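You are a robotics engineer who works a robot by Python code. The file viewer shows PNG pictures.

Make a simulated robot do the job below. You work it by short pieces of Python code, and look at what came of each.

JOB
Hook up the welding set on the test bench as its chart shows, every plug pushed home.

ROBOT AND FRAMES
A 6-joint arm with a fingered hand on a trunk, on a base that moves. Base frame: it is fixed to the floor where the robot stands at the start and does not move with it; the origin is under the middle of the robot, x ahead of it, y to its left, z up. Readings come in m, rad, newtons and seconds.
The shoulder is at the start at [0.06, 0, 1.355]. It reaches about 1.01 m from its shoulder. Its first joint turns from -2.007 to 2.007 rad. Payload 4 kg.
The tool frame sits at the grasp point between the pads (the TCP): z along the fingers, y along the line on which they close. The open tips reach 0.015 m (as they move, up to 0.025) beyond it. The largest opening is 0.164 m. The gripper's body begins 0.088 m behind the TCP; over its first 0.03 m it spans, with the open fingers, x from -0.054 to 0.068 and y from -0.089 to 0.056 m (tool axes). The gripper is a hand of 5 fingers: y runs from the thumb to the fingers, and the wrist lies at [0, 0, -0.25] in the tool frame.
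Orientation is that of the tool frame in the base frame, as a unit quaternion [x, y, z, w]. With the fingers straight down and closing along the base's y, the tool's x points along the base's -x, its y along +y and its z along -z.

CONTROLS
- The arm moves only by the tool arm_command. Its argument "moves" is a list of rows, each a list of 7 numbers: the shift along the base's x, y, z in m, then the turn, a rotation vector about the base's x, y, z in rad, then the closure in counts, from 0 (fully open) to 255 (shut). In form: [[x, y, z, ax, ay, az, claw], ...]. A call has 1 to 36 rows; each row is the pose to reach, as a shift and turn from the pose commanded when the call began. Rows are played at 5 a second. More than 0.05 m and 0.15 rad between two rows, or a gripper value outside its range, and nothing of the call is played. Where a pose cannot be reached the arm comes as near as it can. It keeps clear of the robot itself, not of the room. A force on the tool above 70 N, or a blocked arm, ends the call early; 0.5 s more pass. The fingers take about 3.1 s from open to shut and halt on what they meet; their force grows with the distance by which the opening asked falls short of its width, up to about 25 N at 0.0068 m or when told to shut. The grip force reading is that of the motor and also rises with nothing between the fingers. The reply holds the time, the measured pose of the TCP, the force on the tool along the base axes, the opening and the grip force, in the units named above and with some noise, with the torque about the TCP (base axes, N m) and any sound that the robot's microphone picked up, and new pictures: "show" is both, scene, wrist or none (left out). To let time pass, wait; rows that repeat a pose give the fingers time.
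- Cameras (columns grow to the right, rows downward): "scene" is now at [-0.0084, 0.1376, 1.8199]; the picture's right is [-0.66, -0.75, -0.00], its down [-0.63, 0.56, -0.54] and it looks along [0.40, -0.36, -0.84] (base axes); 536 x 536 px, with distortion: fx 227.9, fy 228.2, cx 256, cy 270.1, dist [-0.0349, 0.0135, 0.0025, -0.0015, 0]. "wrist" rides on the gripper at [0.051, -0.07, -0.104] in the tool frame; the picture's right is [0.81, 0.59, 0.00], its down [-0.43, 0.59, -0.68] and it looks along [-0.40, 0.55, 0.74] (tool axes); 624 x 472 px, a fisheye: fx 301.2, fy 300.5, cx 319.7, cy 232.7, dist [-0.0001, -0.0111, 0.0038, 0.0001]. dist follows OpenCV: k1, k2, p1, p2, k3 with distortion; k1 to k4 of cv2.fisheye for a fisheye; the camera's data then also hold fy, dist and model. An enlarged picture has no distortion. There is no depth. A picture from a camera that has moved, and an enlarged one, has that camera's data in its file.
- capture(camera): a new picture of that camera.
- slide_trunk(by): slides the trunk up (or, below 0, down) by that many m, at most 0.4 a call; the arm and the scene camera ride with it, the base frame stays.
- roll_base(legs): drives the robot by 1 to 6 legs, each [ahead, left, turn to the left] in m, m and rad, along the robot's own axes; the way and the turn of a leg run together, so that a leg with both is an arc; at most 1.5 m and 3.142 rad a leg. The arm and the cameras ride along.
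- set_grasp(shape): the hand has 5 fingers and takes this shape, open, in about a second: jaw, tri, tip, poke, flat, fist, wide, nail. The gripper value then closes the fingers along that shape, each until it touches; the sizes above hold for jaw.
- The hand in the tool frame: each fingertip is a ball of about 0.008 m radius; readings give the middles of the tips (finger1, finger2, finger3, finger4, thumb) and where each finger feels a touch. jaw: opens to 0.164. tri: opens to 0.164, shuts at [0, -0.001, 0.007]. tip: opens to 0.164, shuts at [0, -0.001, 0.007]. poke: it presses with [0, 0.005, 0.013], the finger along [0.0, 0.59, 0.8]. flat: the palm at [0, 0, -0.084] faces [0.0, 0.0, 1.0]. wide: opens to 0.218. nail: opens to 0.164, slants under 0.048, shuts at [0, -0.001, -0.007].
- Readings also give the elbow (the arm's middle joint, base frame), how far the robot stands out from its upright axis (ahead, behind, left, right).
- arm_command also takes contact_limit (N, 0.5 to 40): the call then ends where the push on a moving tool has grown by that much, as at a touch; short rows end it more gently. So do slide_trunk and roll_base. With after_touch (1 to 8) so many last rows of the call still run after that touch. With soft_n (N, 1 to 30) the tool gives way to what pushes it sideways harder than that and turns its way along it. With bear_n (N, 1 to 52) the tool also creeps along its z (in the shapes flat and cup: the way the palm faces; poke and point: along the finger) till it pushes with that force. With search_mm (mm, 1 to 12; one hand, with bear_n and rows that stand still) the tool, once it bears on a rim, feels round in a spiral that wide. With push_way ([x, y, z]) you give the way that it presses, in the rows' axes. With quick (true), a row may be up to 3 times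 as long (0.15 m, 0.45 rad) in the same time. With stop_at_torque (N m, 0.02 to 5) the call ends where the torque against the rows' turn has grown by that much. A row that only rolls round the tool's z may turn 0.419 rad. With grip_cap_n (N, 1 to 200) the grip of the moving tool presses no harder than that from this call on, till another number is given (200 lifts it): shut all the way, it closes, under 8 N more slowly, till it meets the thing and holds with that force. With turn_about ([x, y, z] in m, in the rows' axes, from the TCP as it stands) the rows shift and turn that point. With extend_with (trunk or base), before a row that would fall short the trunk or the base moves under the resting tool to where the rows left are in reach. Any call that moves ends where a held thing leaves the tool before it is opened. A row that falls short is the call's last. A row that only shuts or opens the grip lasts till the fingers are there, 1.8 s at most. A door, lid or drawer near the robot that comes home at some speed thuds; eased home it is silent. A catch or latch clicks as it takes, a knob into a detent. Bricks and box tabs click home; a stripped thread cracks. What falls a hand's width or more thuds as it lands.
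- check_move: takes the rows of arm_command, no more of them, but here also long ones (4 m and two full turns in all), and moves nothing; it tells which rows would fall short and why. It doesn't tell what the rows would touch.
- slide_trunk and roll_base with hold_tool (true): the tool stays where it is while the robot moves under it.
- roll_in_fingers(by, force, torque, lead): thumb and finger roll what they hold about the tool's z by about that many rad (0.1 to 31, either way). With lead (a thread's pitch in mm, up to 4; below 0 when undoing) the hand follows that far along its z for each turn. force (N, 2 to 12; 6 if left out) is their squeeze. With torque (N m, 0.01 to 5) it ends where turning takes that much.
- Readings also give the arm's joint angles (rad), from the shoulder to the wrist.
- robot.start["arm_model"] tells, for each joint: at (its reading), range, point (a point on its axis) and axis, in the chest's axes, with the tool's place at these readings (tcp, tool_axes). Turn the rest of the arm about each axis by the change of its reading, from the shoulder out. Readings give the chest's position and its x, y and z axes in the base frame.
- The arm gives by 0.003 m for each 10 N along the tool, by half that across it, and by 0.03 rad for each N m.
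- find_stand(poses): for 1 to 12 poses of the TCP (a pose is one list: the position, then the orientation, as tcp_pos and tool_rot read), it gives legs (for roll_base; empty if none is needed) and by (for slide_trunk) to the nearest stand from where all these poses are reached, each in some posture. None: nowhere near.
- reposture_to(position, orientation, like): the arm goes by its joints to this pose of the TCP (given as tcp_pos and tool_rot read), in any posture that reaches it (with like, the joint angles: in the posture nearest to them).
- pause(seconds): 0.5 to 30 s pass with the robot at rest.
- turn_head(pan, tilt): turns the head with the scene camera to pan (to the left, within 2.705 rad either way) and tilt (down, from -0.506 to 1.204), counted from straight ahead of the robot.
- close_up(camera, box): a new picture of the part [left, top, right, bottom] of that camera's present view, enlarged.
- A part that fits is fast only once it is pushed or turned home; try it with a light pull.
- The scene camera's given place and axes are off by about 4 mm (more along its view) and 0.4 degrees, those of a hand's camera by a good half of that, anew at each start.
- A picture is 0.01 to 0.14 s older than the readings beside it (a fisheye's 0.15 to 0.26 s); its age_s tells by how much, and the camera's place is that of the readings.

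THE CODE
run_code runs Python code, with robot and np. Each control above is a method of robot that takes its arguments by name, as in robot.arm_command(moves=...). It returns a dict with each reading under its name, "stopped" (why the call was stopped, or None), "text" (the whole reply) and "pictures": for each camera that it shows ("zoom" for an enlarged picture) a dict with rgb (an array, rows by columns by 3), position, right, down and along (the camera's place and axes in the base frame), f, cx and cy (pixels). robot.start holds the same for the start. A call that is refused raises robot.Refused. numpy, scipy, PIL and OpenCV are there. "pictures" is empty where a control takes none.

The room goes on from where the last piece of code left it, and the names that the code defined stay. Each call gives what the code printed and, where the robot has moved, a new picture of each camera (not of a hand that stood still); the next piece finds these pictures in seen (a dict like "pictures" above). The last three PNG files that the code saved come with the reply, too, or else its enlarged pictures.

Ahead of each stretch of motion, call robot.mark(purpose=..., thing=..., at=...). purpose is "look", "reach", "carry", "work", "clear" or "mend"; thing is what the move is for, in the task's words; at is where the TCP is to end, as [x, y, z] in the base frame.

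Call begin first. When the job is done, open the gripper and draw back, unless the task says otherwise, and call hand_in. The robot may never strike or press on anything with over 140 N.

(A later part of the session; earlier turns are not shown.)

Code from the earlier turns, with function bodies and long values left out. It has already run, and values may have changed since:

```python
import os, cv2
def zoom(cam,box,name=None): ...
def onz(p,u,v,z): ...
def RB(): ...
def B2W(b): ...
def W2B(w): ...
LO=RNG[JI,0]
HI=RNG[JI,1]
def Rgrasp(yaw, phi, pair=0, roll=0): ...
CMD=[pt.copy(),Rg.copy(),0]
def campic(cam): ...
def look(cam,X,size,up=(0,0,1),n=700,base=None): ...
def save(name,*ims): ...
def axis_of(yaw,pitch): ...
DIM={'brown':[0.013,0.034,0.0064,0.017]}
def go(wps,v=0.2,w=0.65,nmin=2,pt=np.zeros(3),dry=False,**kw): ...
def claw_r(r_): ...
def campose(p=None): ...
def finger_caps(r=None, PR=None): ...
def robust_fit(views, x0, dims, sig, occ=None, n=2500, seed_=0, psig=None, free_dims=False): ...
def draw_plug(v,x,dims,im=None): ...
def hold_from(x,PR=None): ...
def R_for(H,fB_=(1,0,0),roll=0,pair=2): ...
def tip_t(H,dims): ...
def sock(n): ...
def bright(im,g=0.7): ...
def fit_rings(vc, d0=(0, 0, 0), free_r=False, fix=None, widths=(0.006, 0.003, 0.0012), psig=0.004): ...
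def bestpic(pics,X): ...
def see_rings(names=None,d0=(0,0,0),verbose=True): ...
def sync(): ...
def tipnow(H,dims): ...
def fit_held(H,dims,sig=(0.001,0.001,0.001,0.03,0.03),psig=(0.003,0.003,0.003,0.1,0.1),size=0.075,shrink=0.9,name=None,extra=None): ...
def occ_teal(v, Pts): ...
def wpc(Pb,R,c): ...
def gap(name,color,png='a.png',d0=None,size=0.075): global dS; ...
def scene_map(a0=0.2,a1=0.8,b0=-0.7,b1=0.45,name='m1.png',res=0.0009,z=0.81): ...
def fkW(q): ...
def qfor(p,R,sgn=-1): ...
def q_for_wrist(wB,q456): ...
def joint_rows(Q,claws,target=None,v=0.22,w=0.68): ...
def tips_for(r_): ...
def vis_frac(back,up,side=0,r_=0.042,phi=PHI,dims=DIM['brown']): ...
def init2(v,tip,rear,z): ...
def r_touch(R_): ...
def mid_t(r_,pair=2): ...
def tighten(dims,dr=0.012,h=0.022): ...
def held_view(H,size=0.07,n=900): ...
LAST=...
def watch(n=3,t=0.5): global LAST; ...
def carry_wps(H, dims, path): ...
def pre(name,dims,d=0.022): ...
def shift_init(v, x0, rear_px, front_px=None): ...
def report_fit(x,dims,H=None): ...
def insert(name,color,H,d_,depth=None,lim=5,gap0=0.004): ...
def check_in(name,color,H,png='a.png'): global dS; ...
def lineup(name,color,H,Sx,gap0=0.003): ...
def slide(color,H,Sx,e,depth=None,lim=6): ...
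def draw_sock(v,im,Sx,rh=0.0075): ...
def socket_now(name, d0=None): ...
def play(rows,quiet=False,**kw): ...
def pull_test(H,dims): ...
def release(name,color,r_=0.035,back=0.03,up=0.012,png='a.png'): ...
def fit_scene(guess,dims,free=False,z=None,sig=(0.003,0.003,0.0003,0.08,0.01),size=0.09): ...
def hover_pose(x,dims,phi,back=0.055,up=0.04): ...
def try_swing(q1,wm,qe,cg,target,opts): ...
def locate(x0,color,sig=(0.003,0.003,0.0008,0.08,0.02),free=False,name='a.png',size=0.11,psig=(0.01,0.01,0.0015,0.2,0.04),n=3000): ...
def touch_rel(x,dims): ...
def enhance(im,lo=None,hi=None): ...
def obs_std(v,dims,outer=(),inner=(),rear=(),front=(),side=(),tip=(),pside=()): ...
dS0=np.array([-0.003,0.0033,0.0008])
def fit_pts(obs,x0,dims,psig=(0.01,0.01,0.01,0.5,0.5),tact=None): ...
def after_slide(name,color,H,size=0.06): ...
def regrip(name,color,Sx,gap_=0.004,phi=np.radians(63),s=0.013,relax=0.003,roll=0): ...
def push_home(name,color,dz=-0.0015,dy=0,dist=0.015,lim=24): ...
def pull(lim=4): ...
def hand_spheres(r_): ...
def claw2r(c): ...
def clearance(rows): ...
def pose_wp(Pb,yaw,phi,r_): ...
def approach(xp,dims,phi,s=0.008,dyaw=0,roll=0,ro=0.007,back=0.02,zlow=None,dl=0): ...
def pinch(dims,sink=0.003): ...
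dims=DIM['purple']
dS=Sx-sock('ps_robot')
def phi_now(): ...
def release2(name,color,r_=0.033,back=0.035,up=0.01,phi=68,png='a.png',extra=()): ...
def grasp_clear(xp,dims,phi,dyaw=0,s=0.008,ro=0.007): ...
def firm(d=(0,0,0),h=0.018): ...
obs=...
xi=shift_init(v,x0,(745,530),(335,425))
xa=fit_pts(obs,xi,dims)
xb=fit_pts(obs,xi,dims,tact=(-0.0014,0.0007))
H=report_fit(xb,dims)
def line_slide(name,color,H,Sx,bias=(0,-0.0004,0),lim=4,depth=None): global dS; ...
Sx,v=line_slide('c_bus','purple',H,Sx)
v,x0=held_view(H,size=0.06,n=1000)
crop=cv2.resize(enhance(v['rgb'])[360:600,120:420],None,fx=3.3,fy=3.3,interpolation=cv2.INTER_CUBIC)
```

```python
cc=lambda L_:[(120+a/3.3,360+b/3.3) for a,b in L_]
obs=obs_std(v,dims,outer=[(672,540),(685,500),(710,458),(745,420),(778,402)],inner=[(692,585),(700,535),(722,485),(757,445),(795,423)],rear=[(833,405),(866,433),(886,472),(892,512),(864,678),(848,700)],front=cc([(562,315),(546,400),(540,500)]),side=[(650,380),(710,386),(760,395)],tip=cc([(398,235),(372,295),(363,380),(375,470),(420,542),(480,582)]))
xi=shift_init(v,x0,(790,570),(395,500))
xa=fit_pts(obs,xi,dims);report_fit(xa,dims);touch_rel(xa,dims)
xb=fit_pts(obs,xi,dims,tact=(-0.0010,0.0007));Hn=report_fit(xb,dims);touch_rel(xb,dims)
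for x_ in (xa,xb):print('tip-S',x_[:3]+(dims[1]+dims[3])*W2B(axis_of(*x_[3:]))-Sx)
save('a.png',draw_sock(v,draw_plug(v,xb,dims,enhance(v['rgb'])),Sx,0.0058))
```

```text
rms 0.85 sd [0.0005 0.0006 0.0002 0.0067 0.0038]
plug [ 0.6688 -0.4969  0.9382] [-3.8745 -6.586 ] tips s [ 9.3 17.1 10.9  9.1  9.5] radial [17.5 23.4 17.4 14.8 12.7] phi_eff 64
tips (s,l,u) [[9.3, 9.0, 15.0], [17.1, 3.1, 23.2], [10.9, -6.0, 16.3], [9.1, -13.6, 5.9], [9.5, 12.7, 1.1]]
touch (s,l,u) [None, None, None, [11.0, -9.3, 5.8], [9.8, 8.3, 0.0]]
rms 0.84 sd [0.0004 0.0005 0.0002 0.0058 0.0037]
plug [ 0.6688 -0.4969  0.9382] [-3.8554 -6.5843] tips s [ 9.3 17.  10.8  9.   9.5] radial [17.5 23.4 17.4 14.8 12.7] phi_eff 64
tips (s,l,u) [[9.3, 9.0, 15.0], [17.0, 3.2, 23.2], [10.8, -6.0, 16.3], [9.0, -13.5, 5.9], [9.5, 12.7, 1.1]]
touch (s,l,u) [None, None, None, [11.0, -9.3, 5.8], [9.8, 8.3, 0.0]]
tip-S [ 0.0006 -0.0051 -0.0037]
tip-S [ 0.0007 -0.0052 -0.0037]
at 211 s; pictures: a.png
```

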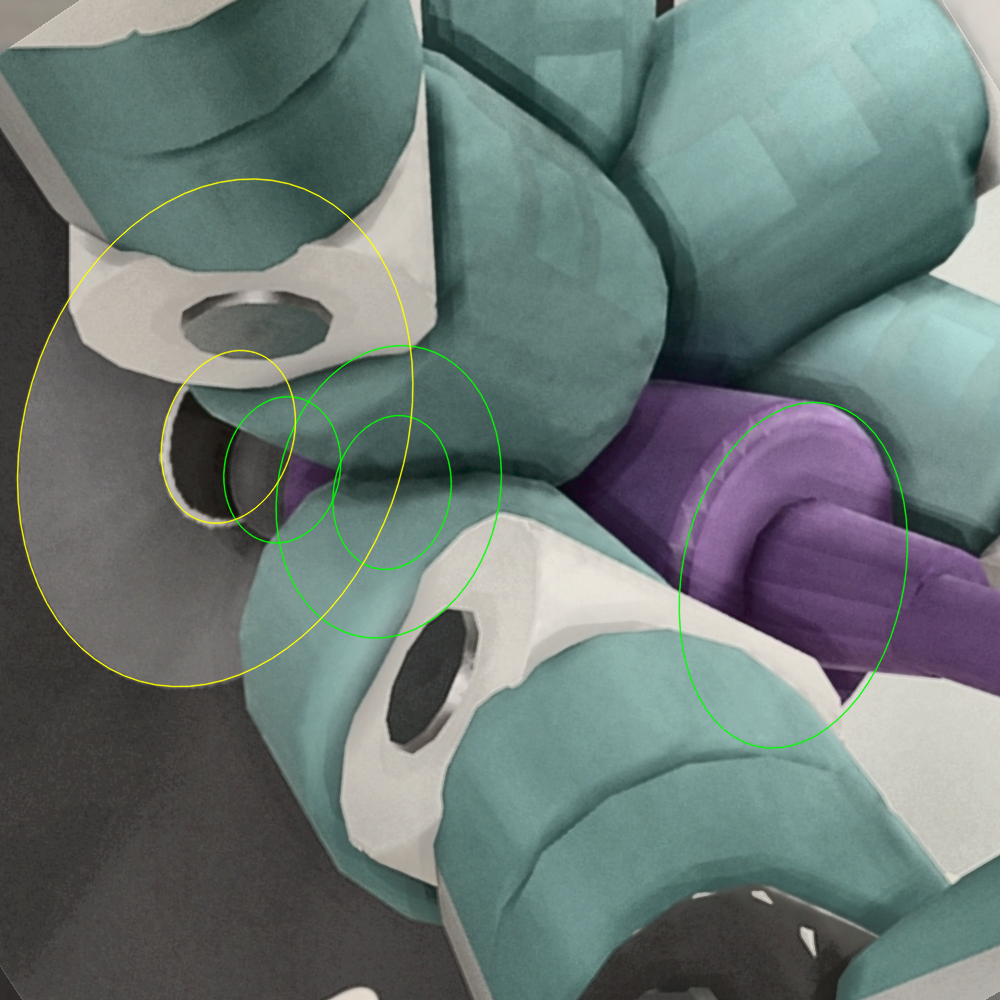

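```python
cam=W2B(v['position']);tipb=xb[:3]+(dims[1]+dims[3])*W2B(axis_of(*xb[3:]));d=tipb-cam;print('ray',d/np.linalg.norm(d),np.linalg.norm(d))
for R_ in (0.0095,0.0093,0.0091,0.009):
    dm=[R_,0.034,0.005,0.0115]
    ob=[(o[0],k,o[2]) for o,k in zip(obs,[k for _,k,_ in obs_std(v,dm,outer=[1],inner=[1],rear=[1],front=[1],side=[1],tip=[1])])]
    x_=fit_pts(ob,xb,dm);print(R_,'tip-S',x_[:3]+(dm[1]+dm[3])*W2B(axis_of(*x_[3:]))-Sx,np.degrees(x_[3:]));touch_rel(x_,dm)
```

```text
ray [ 0.7071 -0.6287 -0.3236] 0.16543904551248045
rms 0.85 sd [0.0005 0.0006 0.0002 0.0067 0.0038]
0.0095 tip-S [ 0.0006 -0.0051 -0.0037] [-3.8769 -6.5861]
tips (s,l,u) [[9.3, 9.0, 15.0], [17.1, 3.1, 23.2], [10.9, -6.0, 16.3], [9.1, -13.6, 5.9], [9.5, 12.6, 1.1]]
touch (s,l,u) [None, None, None, [11.0, -9.3, 5.8], [9.8, 8.2, 0.0]]
rms 0.89 sd [0.0005 0.0007 0.0003 0.0069 0.0037]
0.0093 tip-S [-0.0004 -0.0043 -0.0032] [-4.5067 -6.8822]
tips (s,l,u) [[10.3, 7.8, 14.4], [18.1, 2.1, 22.7], [12.0, -7.2, 15.8], [10.4, -14.8, 5.4], [10.6, 11.5, 0.5]]
touch (s,l,u) [None, None, None, [12.3, -10.5, 5.3], [10.9, 7.1, -0.5]]
rms 0.95 sd [0.0001 0.0001 0.0001 0.0034 0.0037]
0.0091 tip-S [-0.0016 -0.0033 -0.0027] [-5.1814 -7.1842]
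tips (s,l,u) [[11.4, 6.6, 13.9], [19.2, 0.9, 22.2], [13.3, -8.4, 15.2], [11.8, -16.0, 4.9], [11.7, 10.2, -0.1]]
touch (s,l,u) [None, None, None, [13.6, -11.7, 4.7], [12.1, 5.8, -1.1]]
rms 0.99 sd [0.0005 0.0007 0.0003 0.0071 0.0037]
0.009 tip-S [-0.0022 -0.0028 -0.0024] [-5.5296 -7.3356]
tips (s,l,u) [[12.0, 6.0, 13.6], [19.8, 0.4, 21.9], [14.0, -9.0, 15.0], [12.5, -16.6, 4.6], [12.3, 9.6, -0.4]]
touch (s,l,u) [None, None, None, [14.4, -12.3, 4.5], [12.7, 5.2, -1.4]]
at 211 s; pictures: none, as the robot has not moved
```

```python
for c_ in ('orange','purple','yellow','grey'):DIM[c_]=[0.00928,0.034,0.005,0.0115]
dims=DIM['purple']
ob=[(o[0],k,o[2]) for o,k in zip(obs,[k for _,k,_ in obs_std(v,dims,outer=[1],inner=[1],rear=[1],front=[1],side=[1],tip=[1])])]
xm=fit_pts(ob,xb,dims,tact=(-0.0018,0.0004));H=report_fit(xm,dims);print(tipnow(H,dims)-Sx)
Ri=R_for(H);tt=tip_t(H,dims);sync();t0=tipnow(H,dims)
robot.mark(purpose='mend',thing='line purple plug up with CELL PANEL BUS again',at=(B2W(Sx+[-0.002,0,0])-Ri@tt).tolist())
wps=[(B2W(t0+[-0.003,0.0005,0.0005])-CMD[1]@tt,CMD[1],CMD[2]),(B2W(Sx+[-0.003,0,0])-Ri@tt,Ri,CMD[2])]
rows=go(wps,v=0.02,w=0.2,pt=tt,dry=True);print(clearance(rows).min(0))
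go(wps,v=0.02,w=0.2,pt=tt,quiet=True)
Sx,v=after_slide('c_bus','purple',H)
```

```text
rms 0.89 sd [0.0003 0.0005 0.0002 0.0053 0.0037]
plug [ 0.668  -0.4957  0.9389] [-4.3727 -6.8938] tips s [10.1 17.9 11.8 10.1 10.4] radial [16.6 22.9 17.3 15.5 11.7] phi_eff 64
[-0.0003 -0.0044 -0.0033]
rows 6 maxerr 1.935225441462653e-07 margins [1.1576 1.1509 0.6086 2.2816 0.5414 2.1592] min|q6| 0.68296313491469 end [ 0.7972  0.8963  1.949  -0.5808 -0.8724  0.834 ]
[0.1112 0.009 ]
STOPPED stopped in row 4: the held thing left the tool; the commanded pose is now the measured one
w 0.0085 ff 0.0 F [0.0, 0.14, -0.64] r [12.2 13.  12.8 11.8 13. ] z [6.  7.  7.7 6.8 7.3] ang4 199 touch []
rings shift [-0.002   0.0039  0.0016] {'c_air': (58, 0.57), 'c_crash': (72, 0.08)}
own ring [-0.0022  0.0044  0.0013] [(27, 0.03)]
tip-S if unmoved in hand [-0.0026 -0.0021 -0.0031]
at 213 s; pictures: scene, wrist, a.png
```

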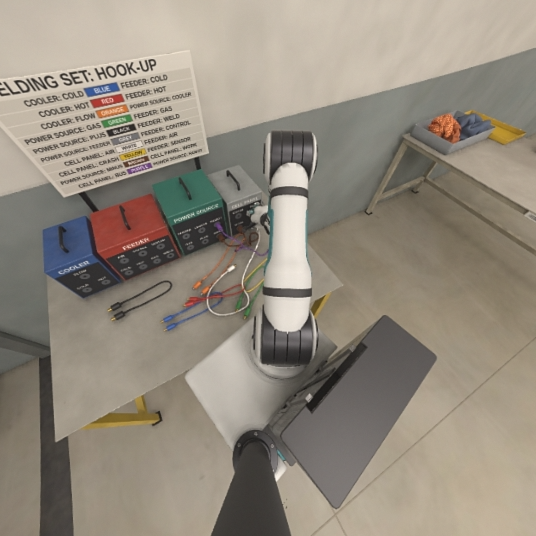

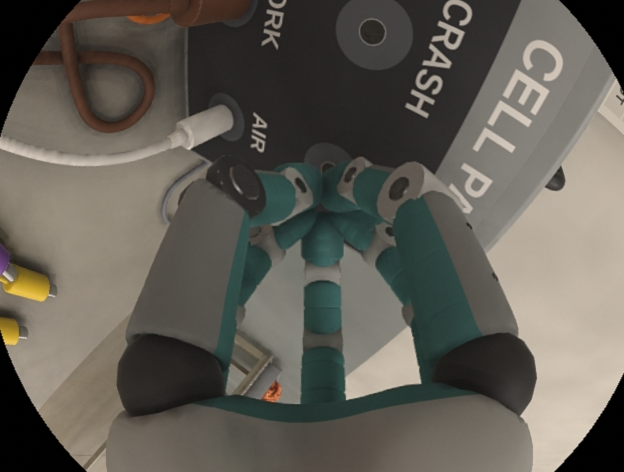

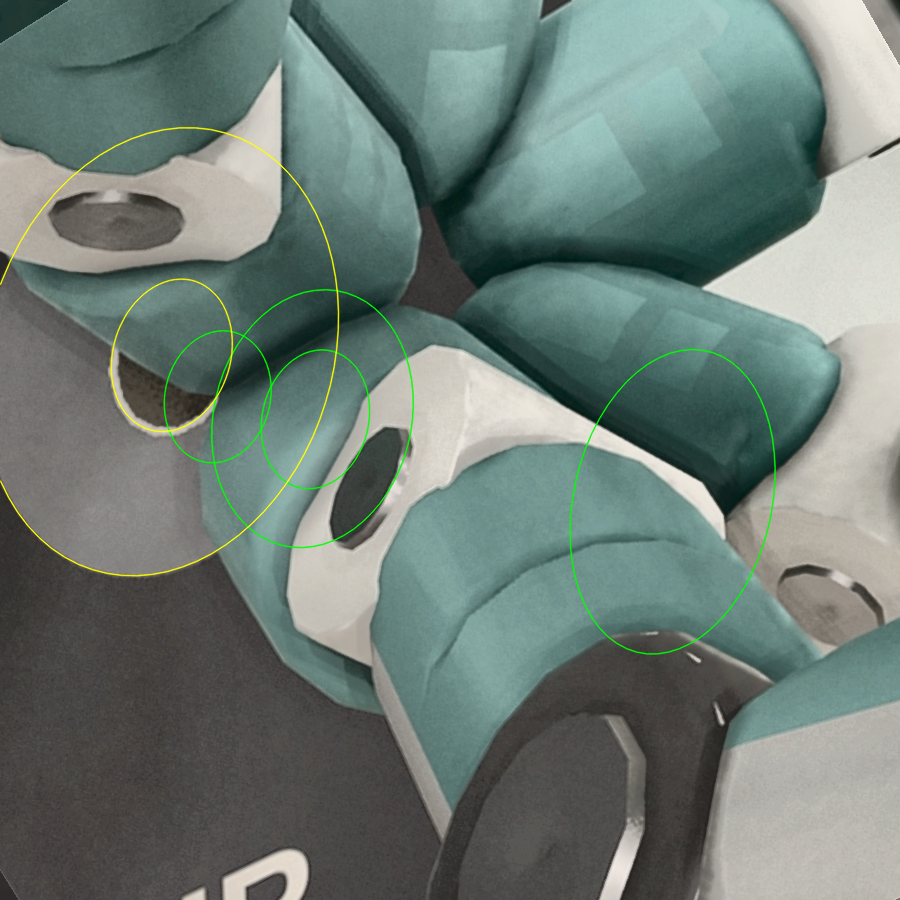

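```python
print(LAST['text'][-400:])
p=campic('wrist');z=zoom('wrist',[0,180,140,360]);save('a.png',z)
L=scene_map(0.3,0.8,-0.7,-0.1,res=0.0006)
```

```text
, 0.0073]]
joint angles: [0.757, 0.853, 0.0, 1.953, -0.511, -0.742, 0.852]
elbow: [0.2307, -0.4332, 1.4506]
trunk travel left (down, up): [-0.773, 0.217]
robot x, y, heading: [-0.0401, -0.2346, 0.002]
stands out: [0.622, 0.326, 0.31, 0.438]
chest position: [-0.0383, -0.2333, 1.2443]
chest axes: [[1.0, 0.0016, -0.0013], [-0.0016, 1.0, 0.0006], [0.0013, -0.0006, 1.0]]
head pan, tilt: [-0.724, 1.002]
at 213 s; pictures: a.png, m1.png
```

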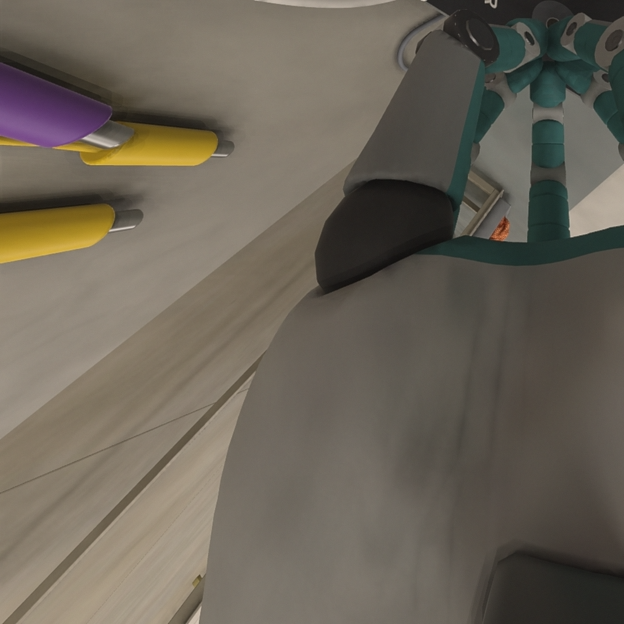

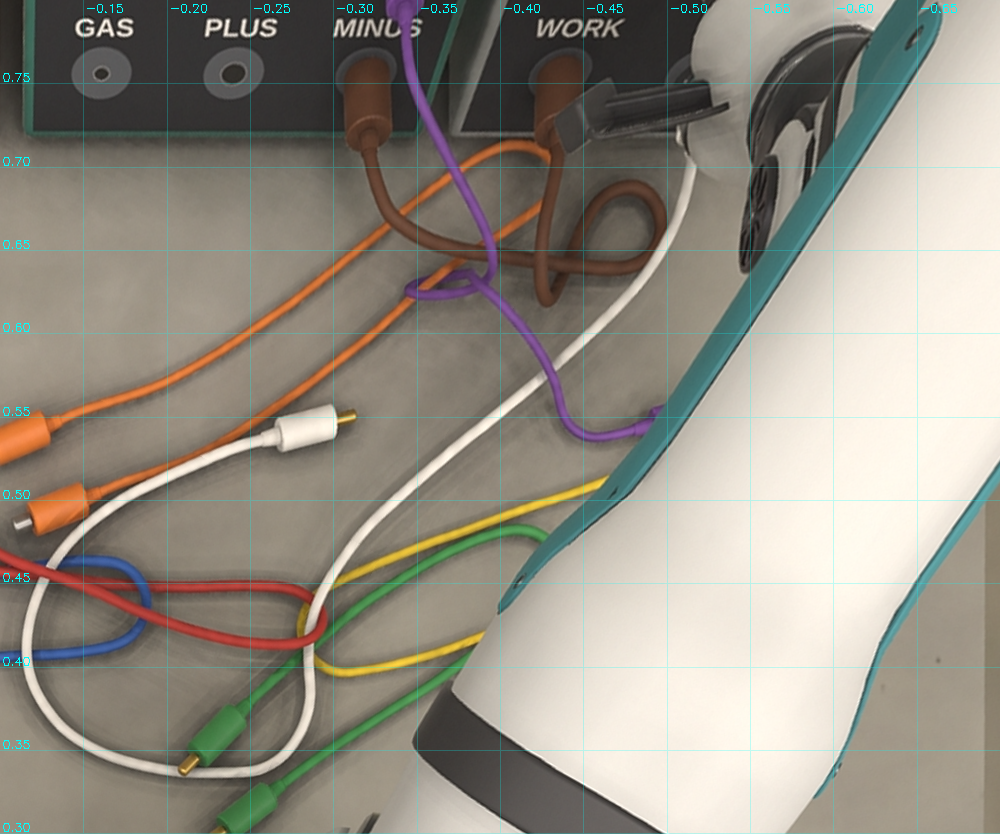

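```python
for zz in (0.81,0.815,0.82):print(zz,'purple tip',W2B(onz(z,130,133,zz)),'front',W2B(onz(z,85,125,zz)),'yellow1 tip',W2B(onz(z,232,149,zz)),'rear',W2B(onz(z,95,148,zz)),'y2 tip',W2B(onz(z,140,218,zz)))
vv=look('wrist',B2W([0.55,-0.53,0.81]),0.12,n=700);vs=look('scene',B2W([0.55,-0.49,0.81]),0.12,n=700);save('a.png',vv,vs)
for yw in (-60,-70,-80):
    print(yw,grasp_clear(np.r_[0.546,-0.49,0.81,np.radians(yw),0],dims,np.radians(52)))
print(LO,HI)
```

```text
0.81 purple tip [ 0.5513 -0.5379  0.81  ] front [ 0.5476 -0.5251  0.81  ] yellow1 tip [ 0.5646 -0.5795  0.81  ] rear [ 0.5417 -0.5373  0.81  ] y2 tip [ 0.5207 -0.5891  0.81  ]
0.815 purple tip [ 0.5524 -0.5337  0.815 ] front [ 0.5489 -0.5214  0.815 ] yellow1 tip [ 0.5654 -0.5741  0.815 ] rear [ 0.5431 -0.5332  0.815 ] y2 tip [ 0.5227 -0.5835  0.815 ]
0.82 purple tip [ 0.5536 -0.5296  0.82  ] front [ 0.5501 -0.5176  0.82  ] yellow1 tip [ 0.5662 -0.5687  0.82  ] rear [ 0.5446 -0.529   0.82  ] y2 tip [ 0.5248 -0.5778  0.82  ]
-60 (array([-0.0038,  0.0989]), array([ 0.5042,  1.0433,  2.0002,  0.8167, -0.8389,  0.5399]))
-70 (array([-0.0038,  0.09  ]), array([ 0.4561,  1.0581,  1.931 ,  1.0923, -0.8299,  0.4586]))
-80 (array([-0.0038,  0.0714]), array([ 0.4234,  1.0793,  1.8469,  1.3609, -0.8441,  0.3622]))
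[-1.9548 -0.3142  0.0349 -2.8623 -1.4137 -3.002 ] [1.9548 2.7053 2.5656 2.8623 1.4137 3.002 ]
at 213 s; pictures: a.png
```

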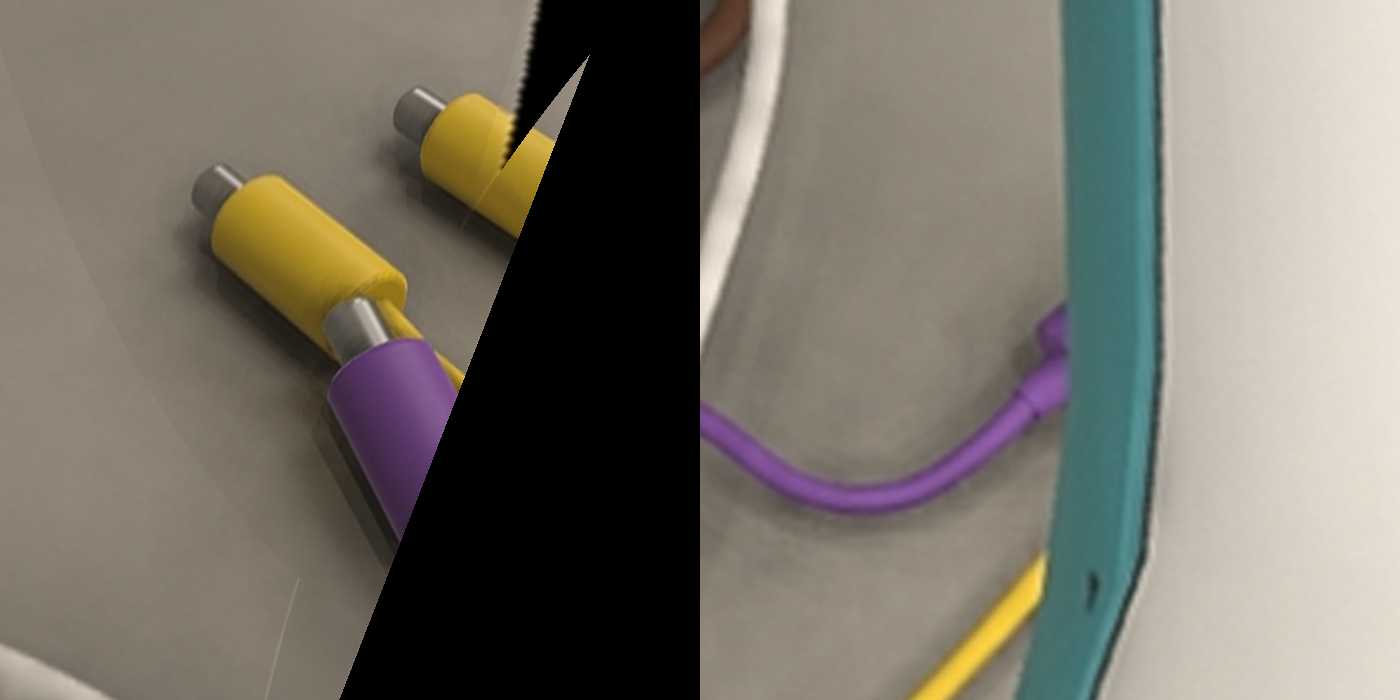

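```python
xs=np.r_[0.547,-0.49,0.8105,np.radians(-80),0]
hp=hover_pose(xs,dims,np.radians(52),back=0.045,up=0.05)
sync()
wps=[(CMD[0]+B2W([-0.04,0,0.0]),CMD[1],claw_r(0.02)),pose_wp((0.575,-0.48,0.915),-40,54,0.033),hp]
rows=go(wps,v=0.16,w=0.65,dry=True);print(clearance(rows).min(0))
robot.mark(purpose='mend',thing='pick the fallen purple plug up again',at=B2W(xs[:3]).tolist())
go(wps,v=0.16,w=0.65,quiet=True,grip_cap_n=200);watch(1)
vv=look('wrist',B2W([0.55,-0.505,0.81]),0.13,n=900);save('a.png',bright(vv['rgb'],0.8))
L=scene_map(0.3,0.8,-0.7,-0.1,res=0.0006)
```

```text
rows 13 maxerr 8.32682928413435e-06 margins [1.1587 1.0583 0.3543 1.3787 0.5508 2.1598] min|q6| 0.7586737776016417 end [ 0.3225  0.9255  1.9759  1.4836 -0.8629  0.325 ]
[0.0478 0.0185]
w 0.0548 ff 0.0 F [-0.33, 0.06, -0.05] r [35.  36.3 36.1 36.6 35.9] z [7.  7.1 5.1 7.3 7.8] ang4 198 touch []
at 216 s; pictures: scene, wrist, a.png, m1.png
```

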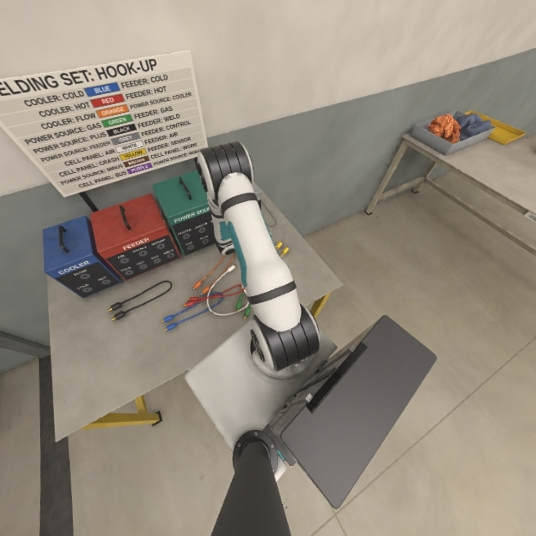

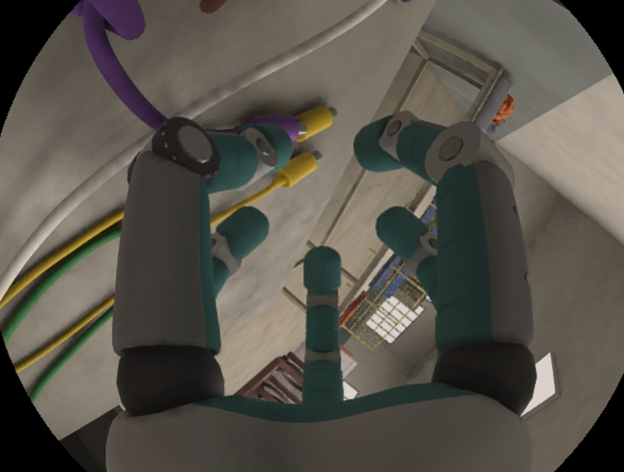

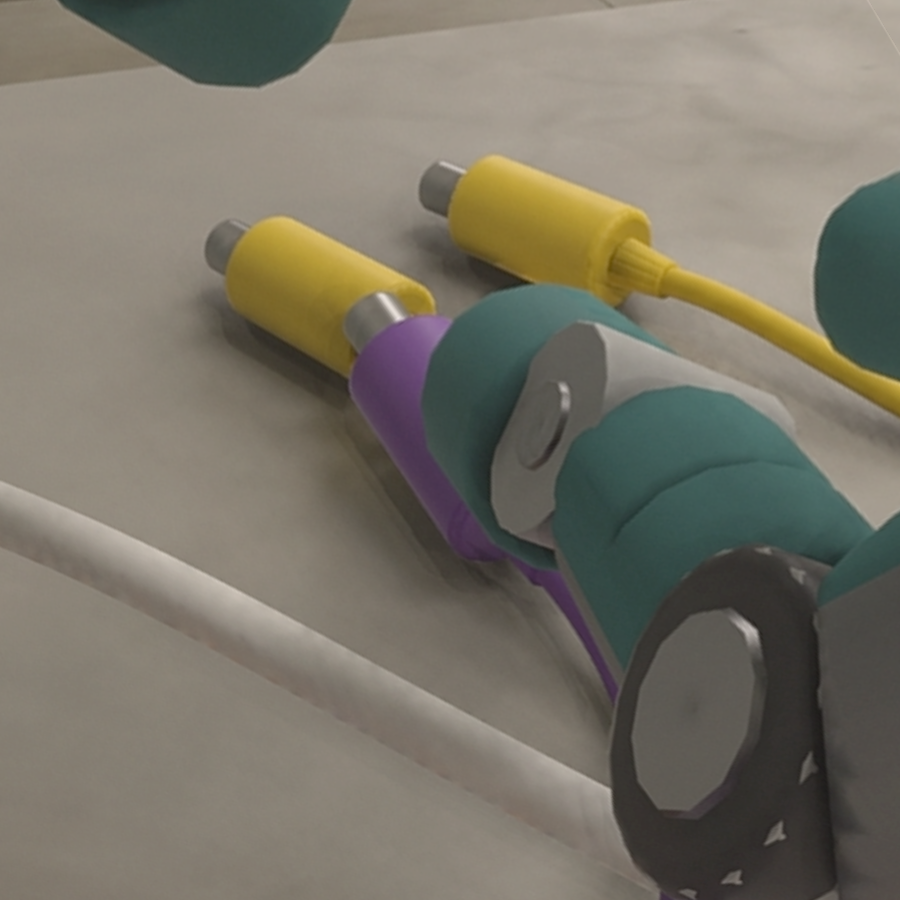

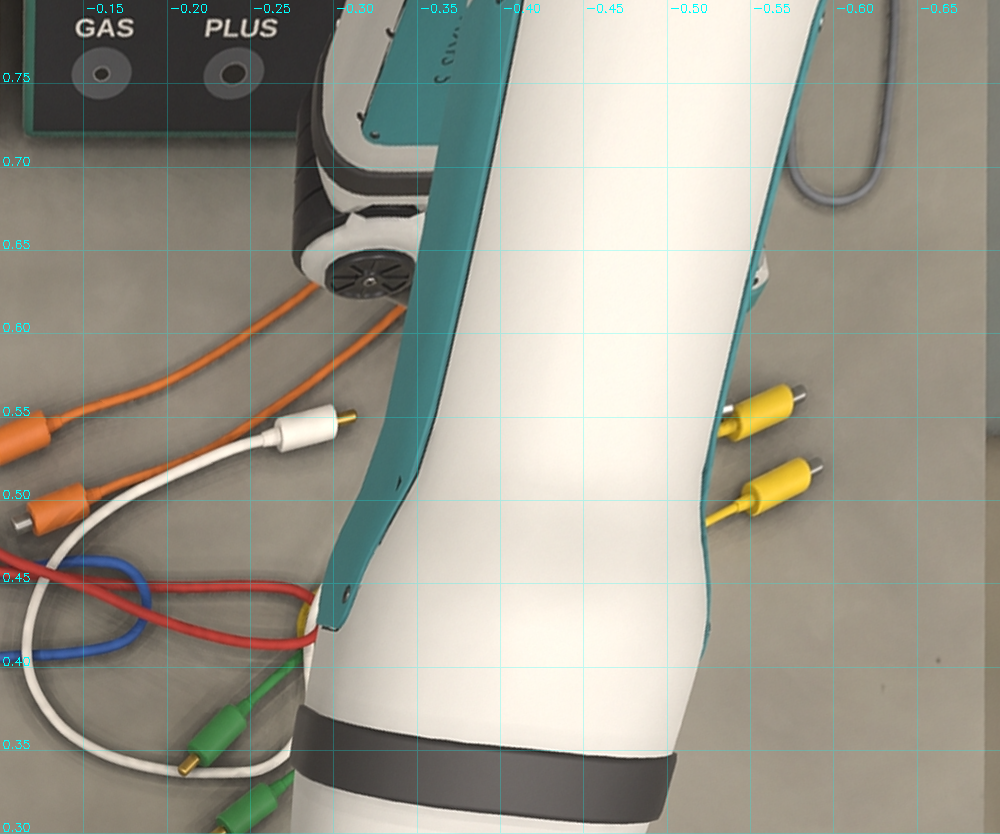

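```python
vv['tool']=campose();vv['caps']=finger_caps()
obs=obs_std(vv,dims,front=[(350,380),(358,355),(380,333),(410,318),(440,317)],side=[(360,405),(400,465),(445,538)],tip=[(344,325),(352,305),(375,293)],pside=[(350,343),(400,302)],rear=[(470,558),(495,561)])
obs+=obs_std(z,dims,side=[(10,67),(90,98),(10,136)],tip=[(134,131),(125,145)],pside=[(112,120)])
xi=np.r_[0.547,-0.488,0.8105,np.radians(-85),0.1]
xp=fit_pts(obs,xi,dims);print(xp,np.degrees(xp[3:]))
save('a.png',draw_plug(vv,xp,dims,bright(vv['rgb'],0.8)),draw_plug(z,xp,dims))
xy1,_,im1=robust_fit([vv],np.r_[0.542,-0.538,0.8095,np.radians(-62),0],dims,(0.003,0.003,0.001,0.1,0.02),occ=occ_teal);print(xy1,np.degrees(xy1[3]))
xy2,_,im2=robust_fit([vv],np.r_[0.498,-0.548,0.8095,np.radians(-60),0],dims,(0.003,0.003,0.001,0.1,0.02),occ=occ_teal);print(xy2,np.degrees(xy2[3]))
```

```text
rms 6.53 sd [0.0004 0.0003 0.0004 0.0123 0.0129]
[ 0.5446 -0.4925  0.8056 -1.3951  0.2275] [-79.9318  13.0355]
n 61 med err mm 0.04
[ 0.5481 -0.5334  0.8117 -1.1365  0.0011] -65.11853667319672
n 59 med err mm 0.06
[ 0.5022 -0.5471  0.8104 -1.0849 -0.0017] -62.162828977476345
at 216 s; pictures: a.png
```

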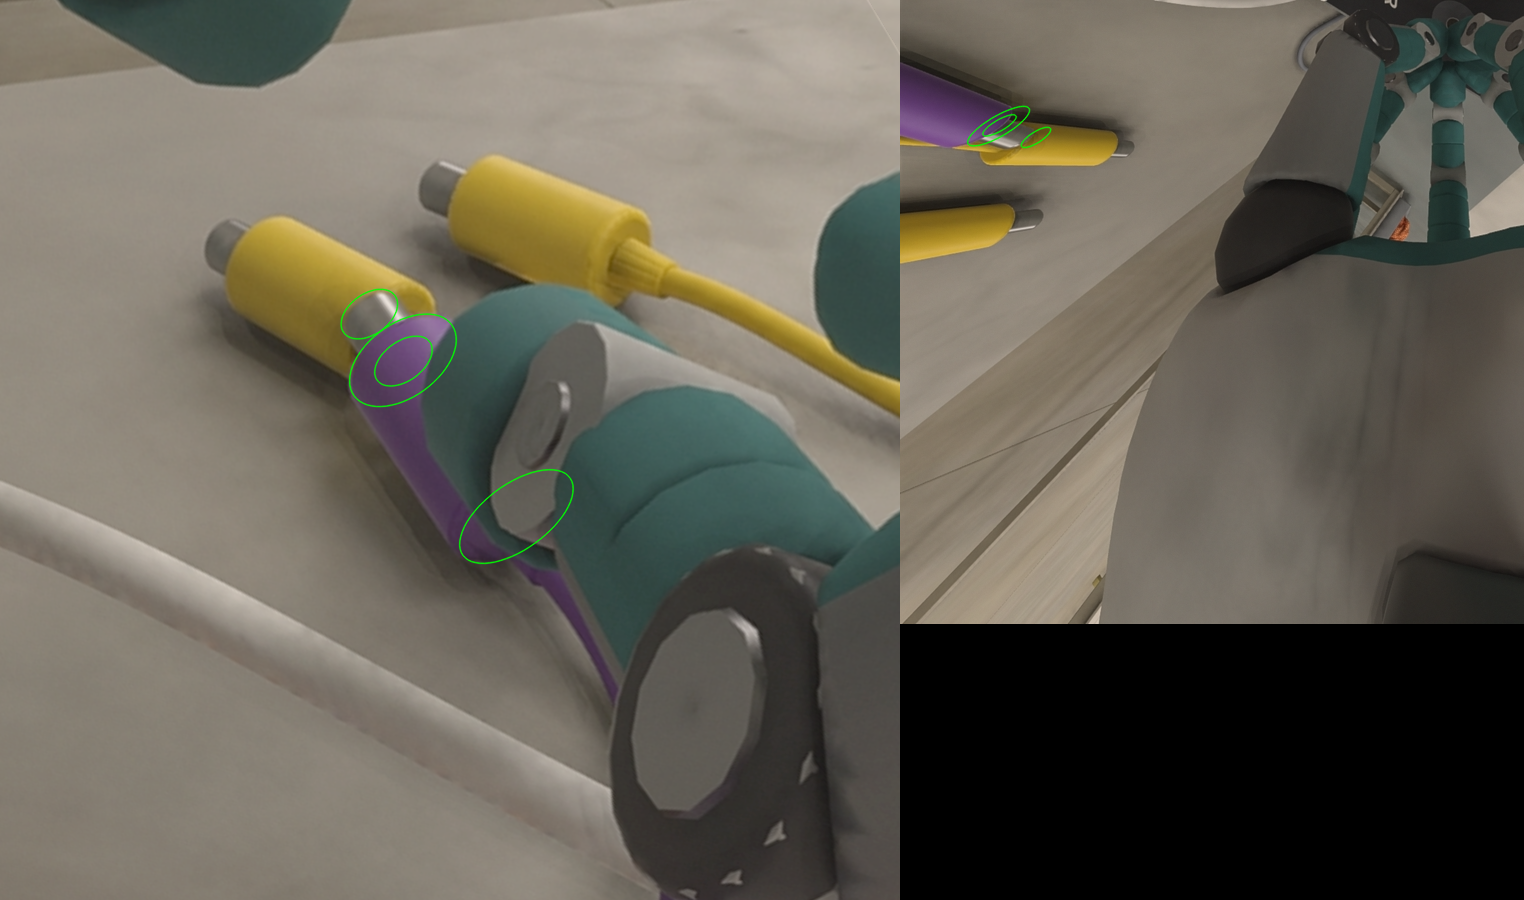

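```python
obs=obs_std(vv,dims,front=[(350,380),(358,355),(380,333),(410,318),(440,317)],side=[(360,405),(400,465),(445,538)],tip=[(344,325),(352,305),(375,293)],pside=[(350,343),(400,302)],rear=[(470,558),(495,561)])
xp=fit_pts(obs,np.r_[0.548,-0.488,0.811,np.radians(-82),0.2],dims,psig=(0.01,0.01,0.001,0.3,0.3));print(xp,np.degrees(xp[3:]),'tip',xp[:3]+0.0455*W2B(axis_of(*xp[3:])))
xq,_,im=robust_fit([vv],xp,dims,(0.001,0.001,0.0007,0.04,0.04),occ=occ_teal,psig=(0.005,0.005,0.001,0.2,0.2));print(xq,np.degrees(xq[3:]),'tip',xq[:3]+0.0455*W2B(axis_of(*xq[3:])))
save('a.png',draw_plug(vv,xp,dims,bright(vv['rgb'],0.8)),im[0])
p=campic('wrist');print([W2B(onz(p,u,v_,0.8045)).round(3) for u,v_ in[(122,213),(60,250),(10,295)]])
```

```text
rms 1.04 sd [0.0005 0.0012 0.0011 0.009  0.0151]
[ 0.5466 -0.4879  0.8098 -1.4226  0.1784] [-81.5101  10.2223] tip [ 0.5532 -0.5322  0.8178]
n 50 med err mm 0.03
[ 0.5473 -0.4867  0.8103 -1.4292  0.1875] [-81.8857  10.7428] tip [ 0.5537 -0.5309  0.8188]
[array([ 0.5  , -0.41 ,  0.804]), array([ 0.488, -0.37 ,  0.804]), array([ 0.47 , -0.333,  0.804])]
at 216 s; pictures: a.png
```

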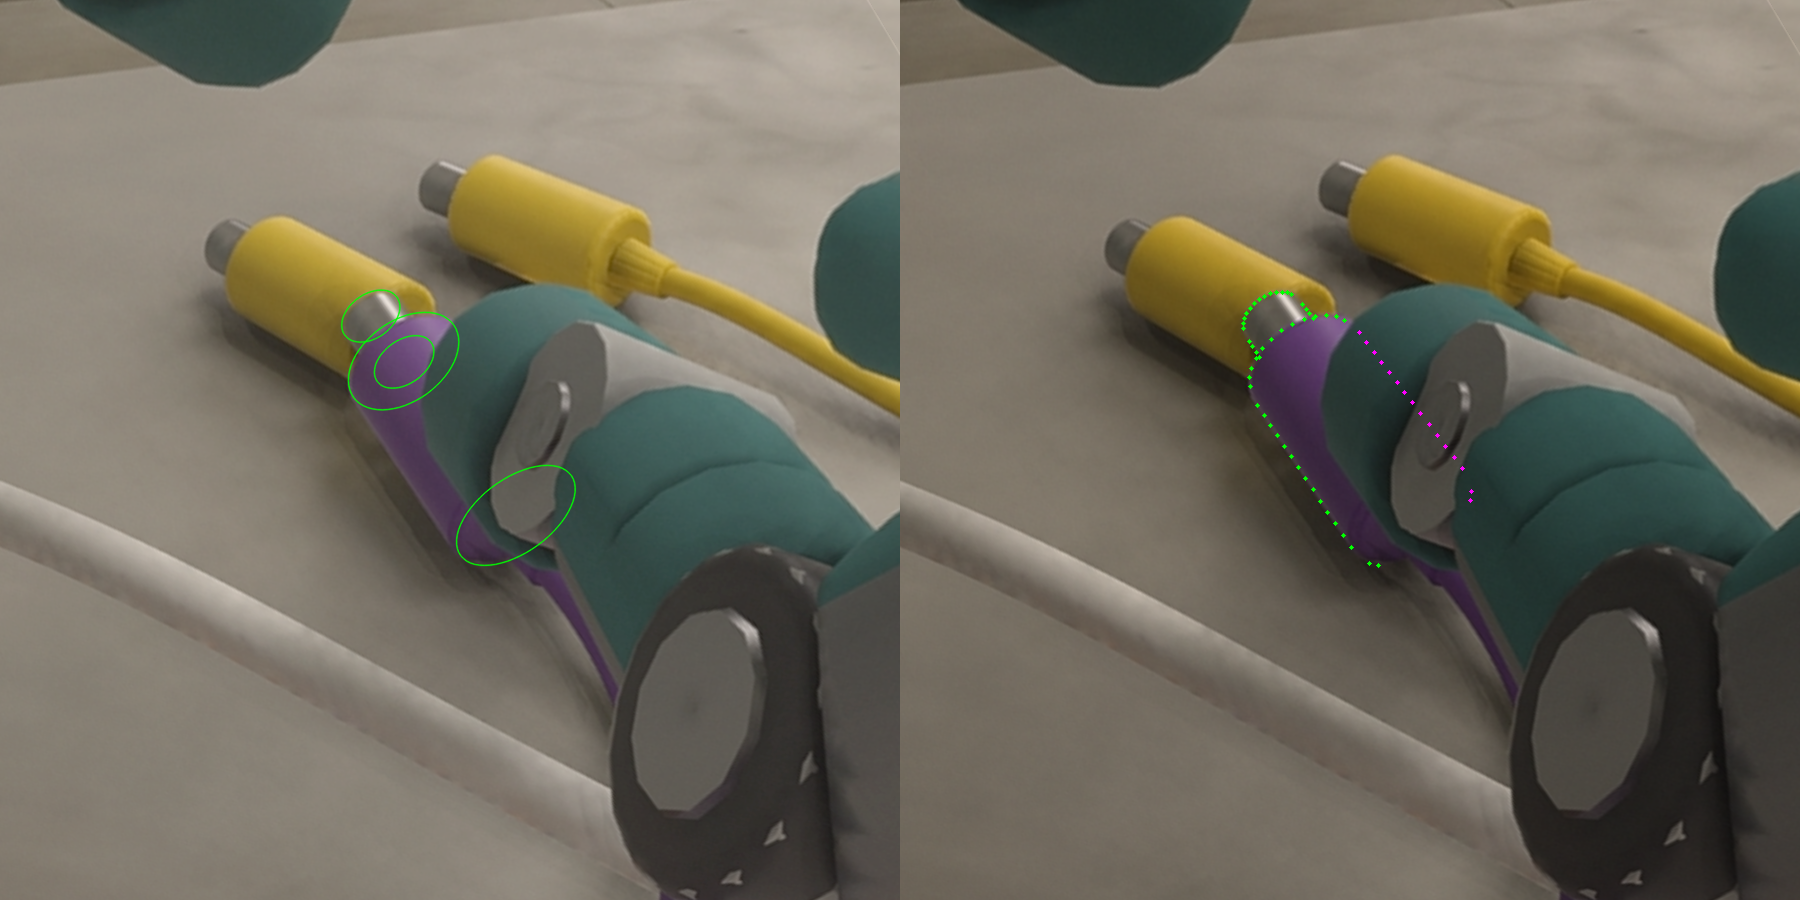

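```python
xp=xq.copy()
M=approach(xp,dims,np.radians(57),s=0.009,roll=np.radians(-4),ro=0.006,back=0.016)
pinch(dims)
H=hold_from(xp);v,x0=held_view(H,size=0.08,n=900);save('a.png',draw_plug(v,x0,dims,enhance(v['rgb'])));touch_rel(x0,dims)
```

```text
STOPPED stopped in row 5: the force on the tool changed by as much as was asked; the commanded pose now lies on the row's line, as far along as the tool got
tips (s,l,z) [[7.8, -14.3, 820.6], [8.2, 13.4, 818.3]] r [23.1 21.8 24.6 23.1 24. ] F [0.0, 0.8, 0.4] touch [None, None, None, array([ 0.5383, -0.4959,  0.8159]), array([ 0.5557, -0.4943,  0.8153])]
w 0.0283 ff 5.8 F [0.53, 0.58, 1.12] r [13.4 13.9 13.8 20.7 21. ] z [1.9 2.  1.9 5.2 5.8] ang4 182 touch [0, 0, 0, 1, 1]
tips (s,l,u) [[25.1, 12.7, 21.5], [31.9, 0.5, 29.1], [25.0, -13.0, 22.9], [15.8, -17.2, 8.8], [12.9, 10.7, 3.2]]
touch (s,l,u) [None, None, None, [15.1, -13.4, 7.2], [15.6, 5.7, 4.2]]
at 222 s; pictures: scene, wrist, a.png
```

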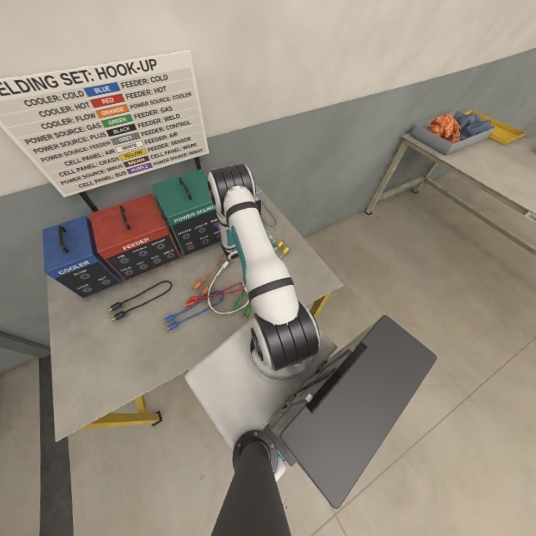

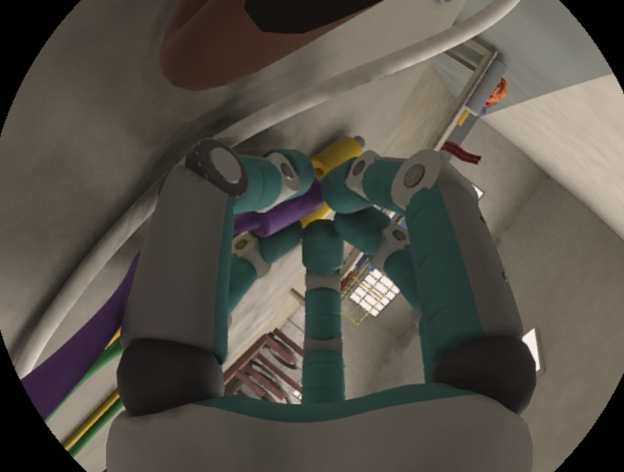

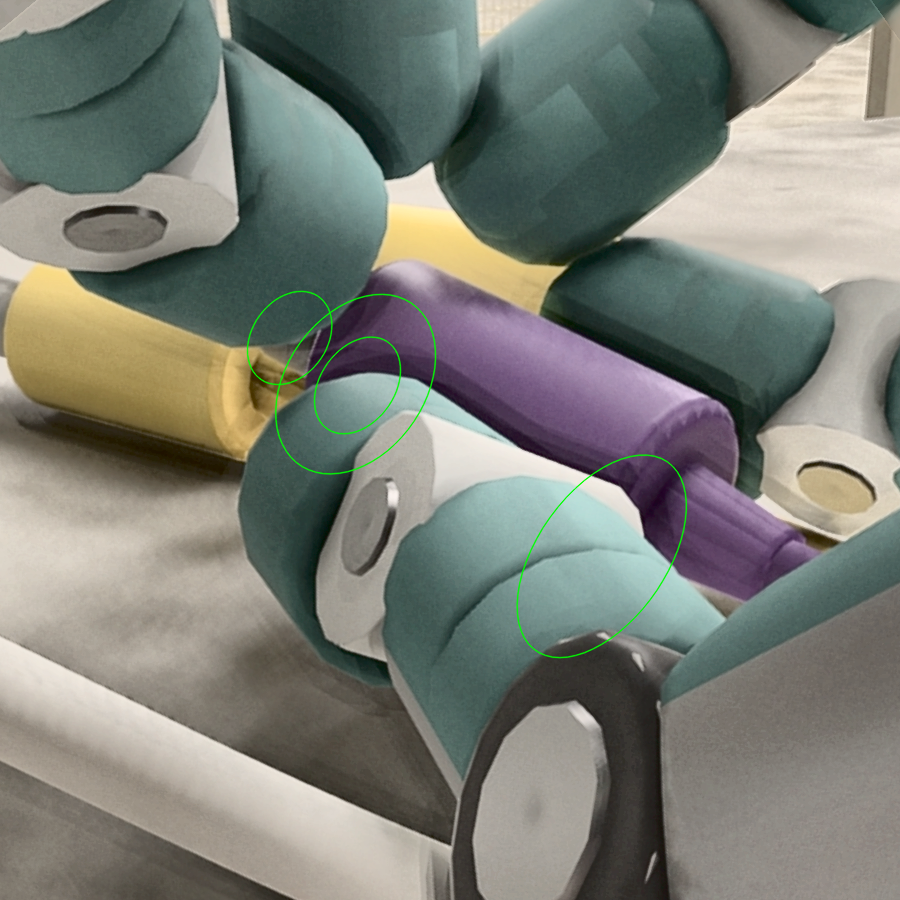

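```python
obs=obs_std(v,dims,outer=[(632,480),(645,445),(672,413),(695,399)],rear=[(712,400),(731,415),(739,445),(738,480)],front=[(312,360),(325,320),(375,272),(400,260)],side=[(440,270),(560,329),(680,388)],pside=[(290,372)])
xi=shift_init(v,x0,(660,505),(385,355))
xm=fit_pts(obs,xi,dims,tact=(-0.0018,0.0005));Hn=report_fit(xm,dims);touch_rel(xm,dims)
save('a.png',draw_plug(v,xm,dims,enhance(v['rgb'])))
```

```text
rms 1.61 sd [0.0005 0.0006 0.0002 0.0131 0.0062]
plug [ 0.5421 -0.4838  0.8143] [-71.8414  11.1251] tips s [30.6 35.3 26.1 16.2 18. ] radial [20.8 24.3 22.2 16.  12.6] phi_eff 44
tips (s,l,u) [[30.6, 13.0, 16.3], [35.3, 0.0, 24.3], [26.1, -12.3, 18.5], [16.2, -15.3, 4.6], [18.0, 12.5, -1.9]]
touch (s,l,u) [None, None, None, [16.1, -11.5, 2.9], [19.8, 7.1, -0.8]]
at 222 s; pictures: a.png
```

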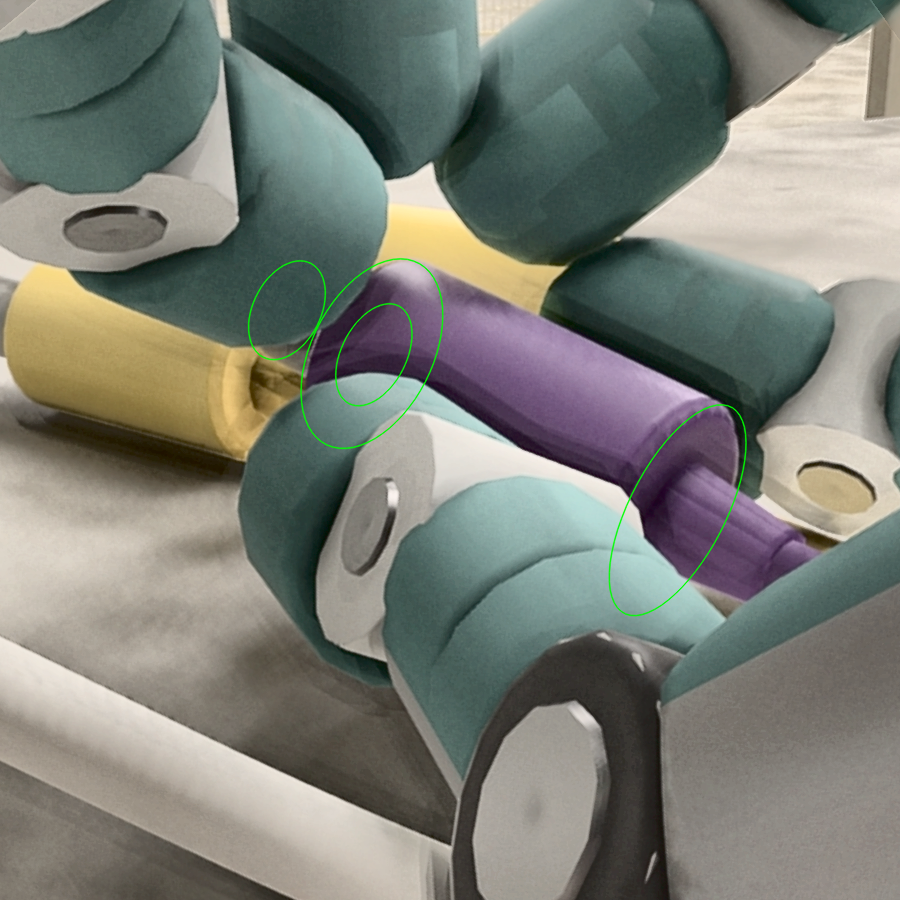

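```python
sync();yaw_=np.radians(-76);f_=W2B(axis_of(yaw_,0))
R=Rgrasp(yaw_,np.radians(56),2,np.radians(-2));M=np.r_[xm[:2],0.821]+0.001*f_+[-0.001,0,0]
go([(CMD[0]+B2W([0,0,0.004]),CMD[1],claw_r(0.029)),(B2W(M)-R@mid_t(0.036),R,claw_r(0.036))],v=0.03,w=0.3,quiet=True,grip_cap_n=6);watch(1)
xp,v=locate(np.r_[0.5435,-0.485,0.8105,np.radians(-76),0.15],'purple',sig=(0.002,0.002,0.001,0.08,0.08),psig=(0.01,0.01,0.002,0.3,0.3),size=0.09);touch_rel(xp,dims)
```

```text
w 0.0543 ff 0.0 F [0.3, -0.2, 0.21] r [35.9 35.4 35.2 35.4 35.8] z [7.3 6.8 7.2 7.1 7.6] ang4 199 touch []
n 34 med err mm 0.09
purple [ 0.535  -0.4935  0.8071] [-88.4706   7.3502] [0.0093 0.034  0.005  0.0115]
tips (s,l,u) [[11.0, 43.7, 43.7], [34.0, 13.9, 62.7], [25.8, -22.2, 44.5], [-2.8, -15.7, 14.5], [-11.7, 24.2, 13.4]]
touch (s,l,u) []
at 228 s; pictures: scene, wrist, a.png
```

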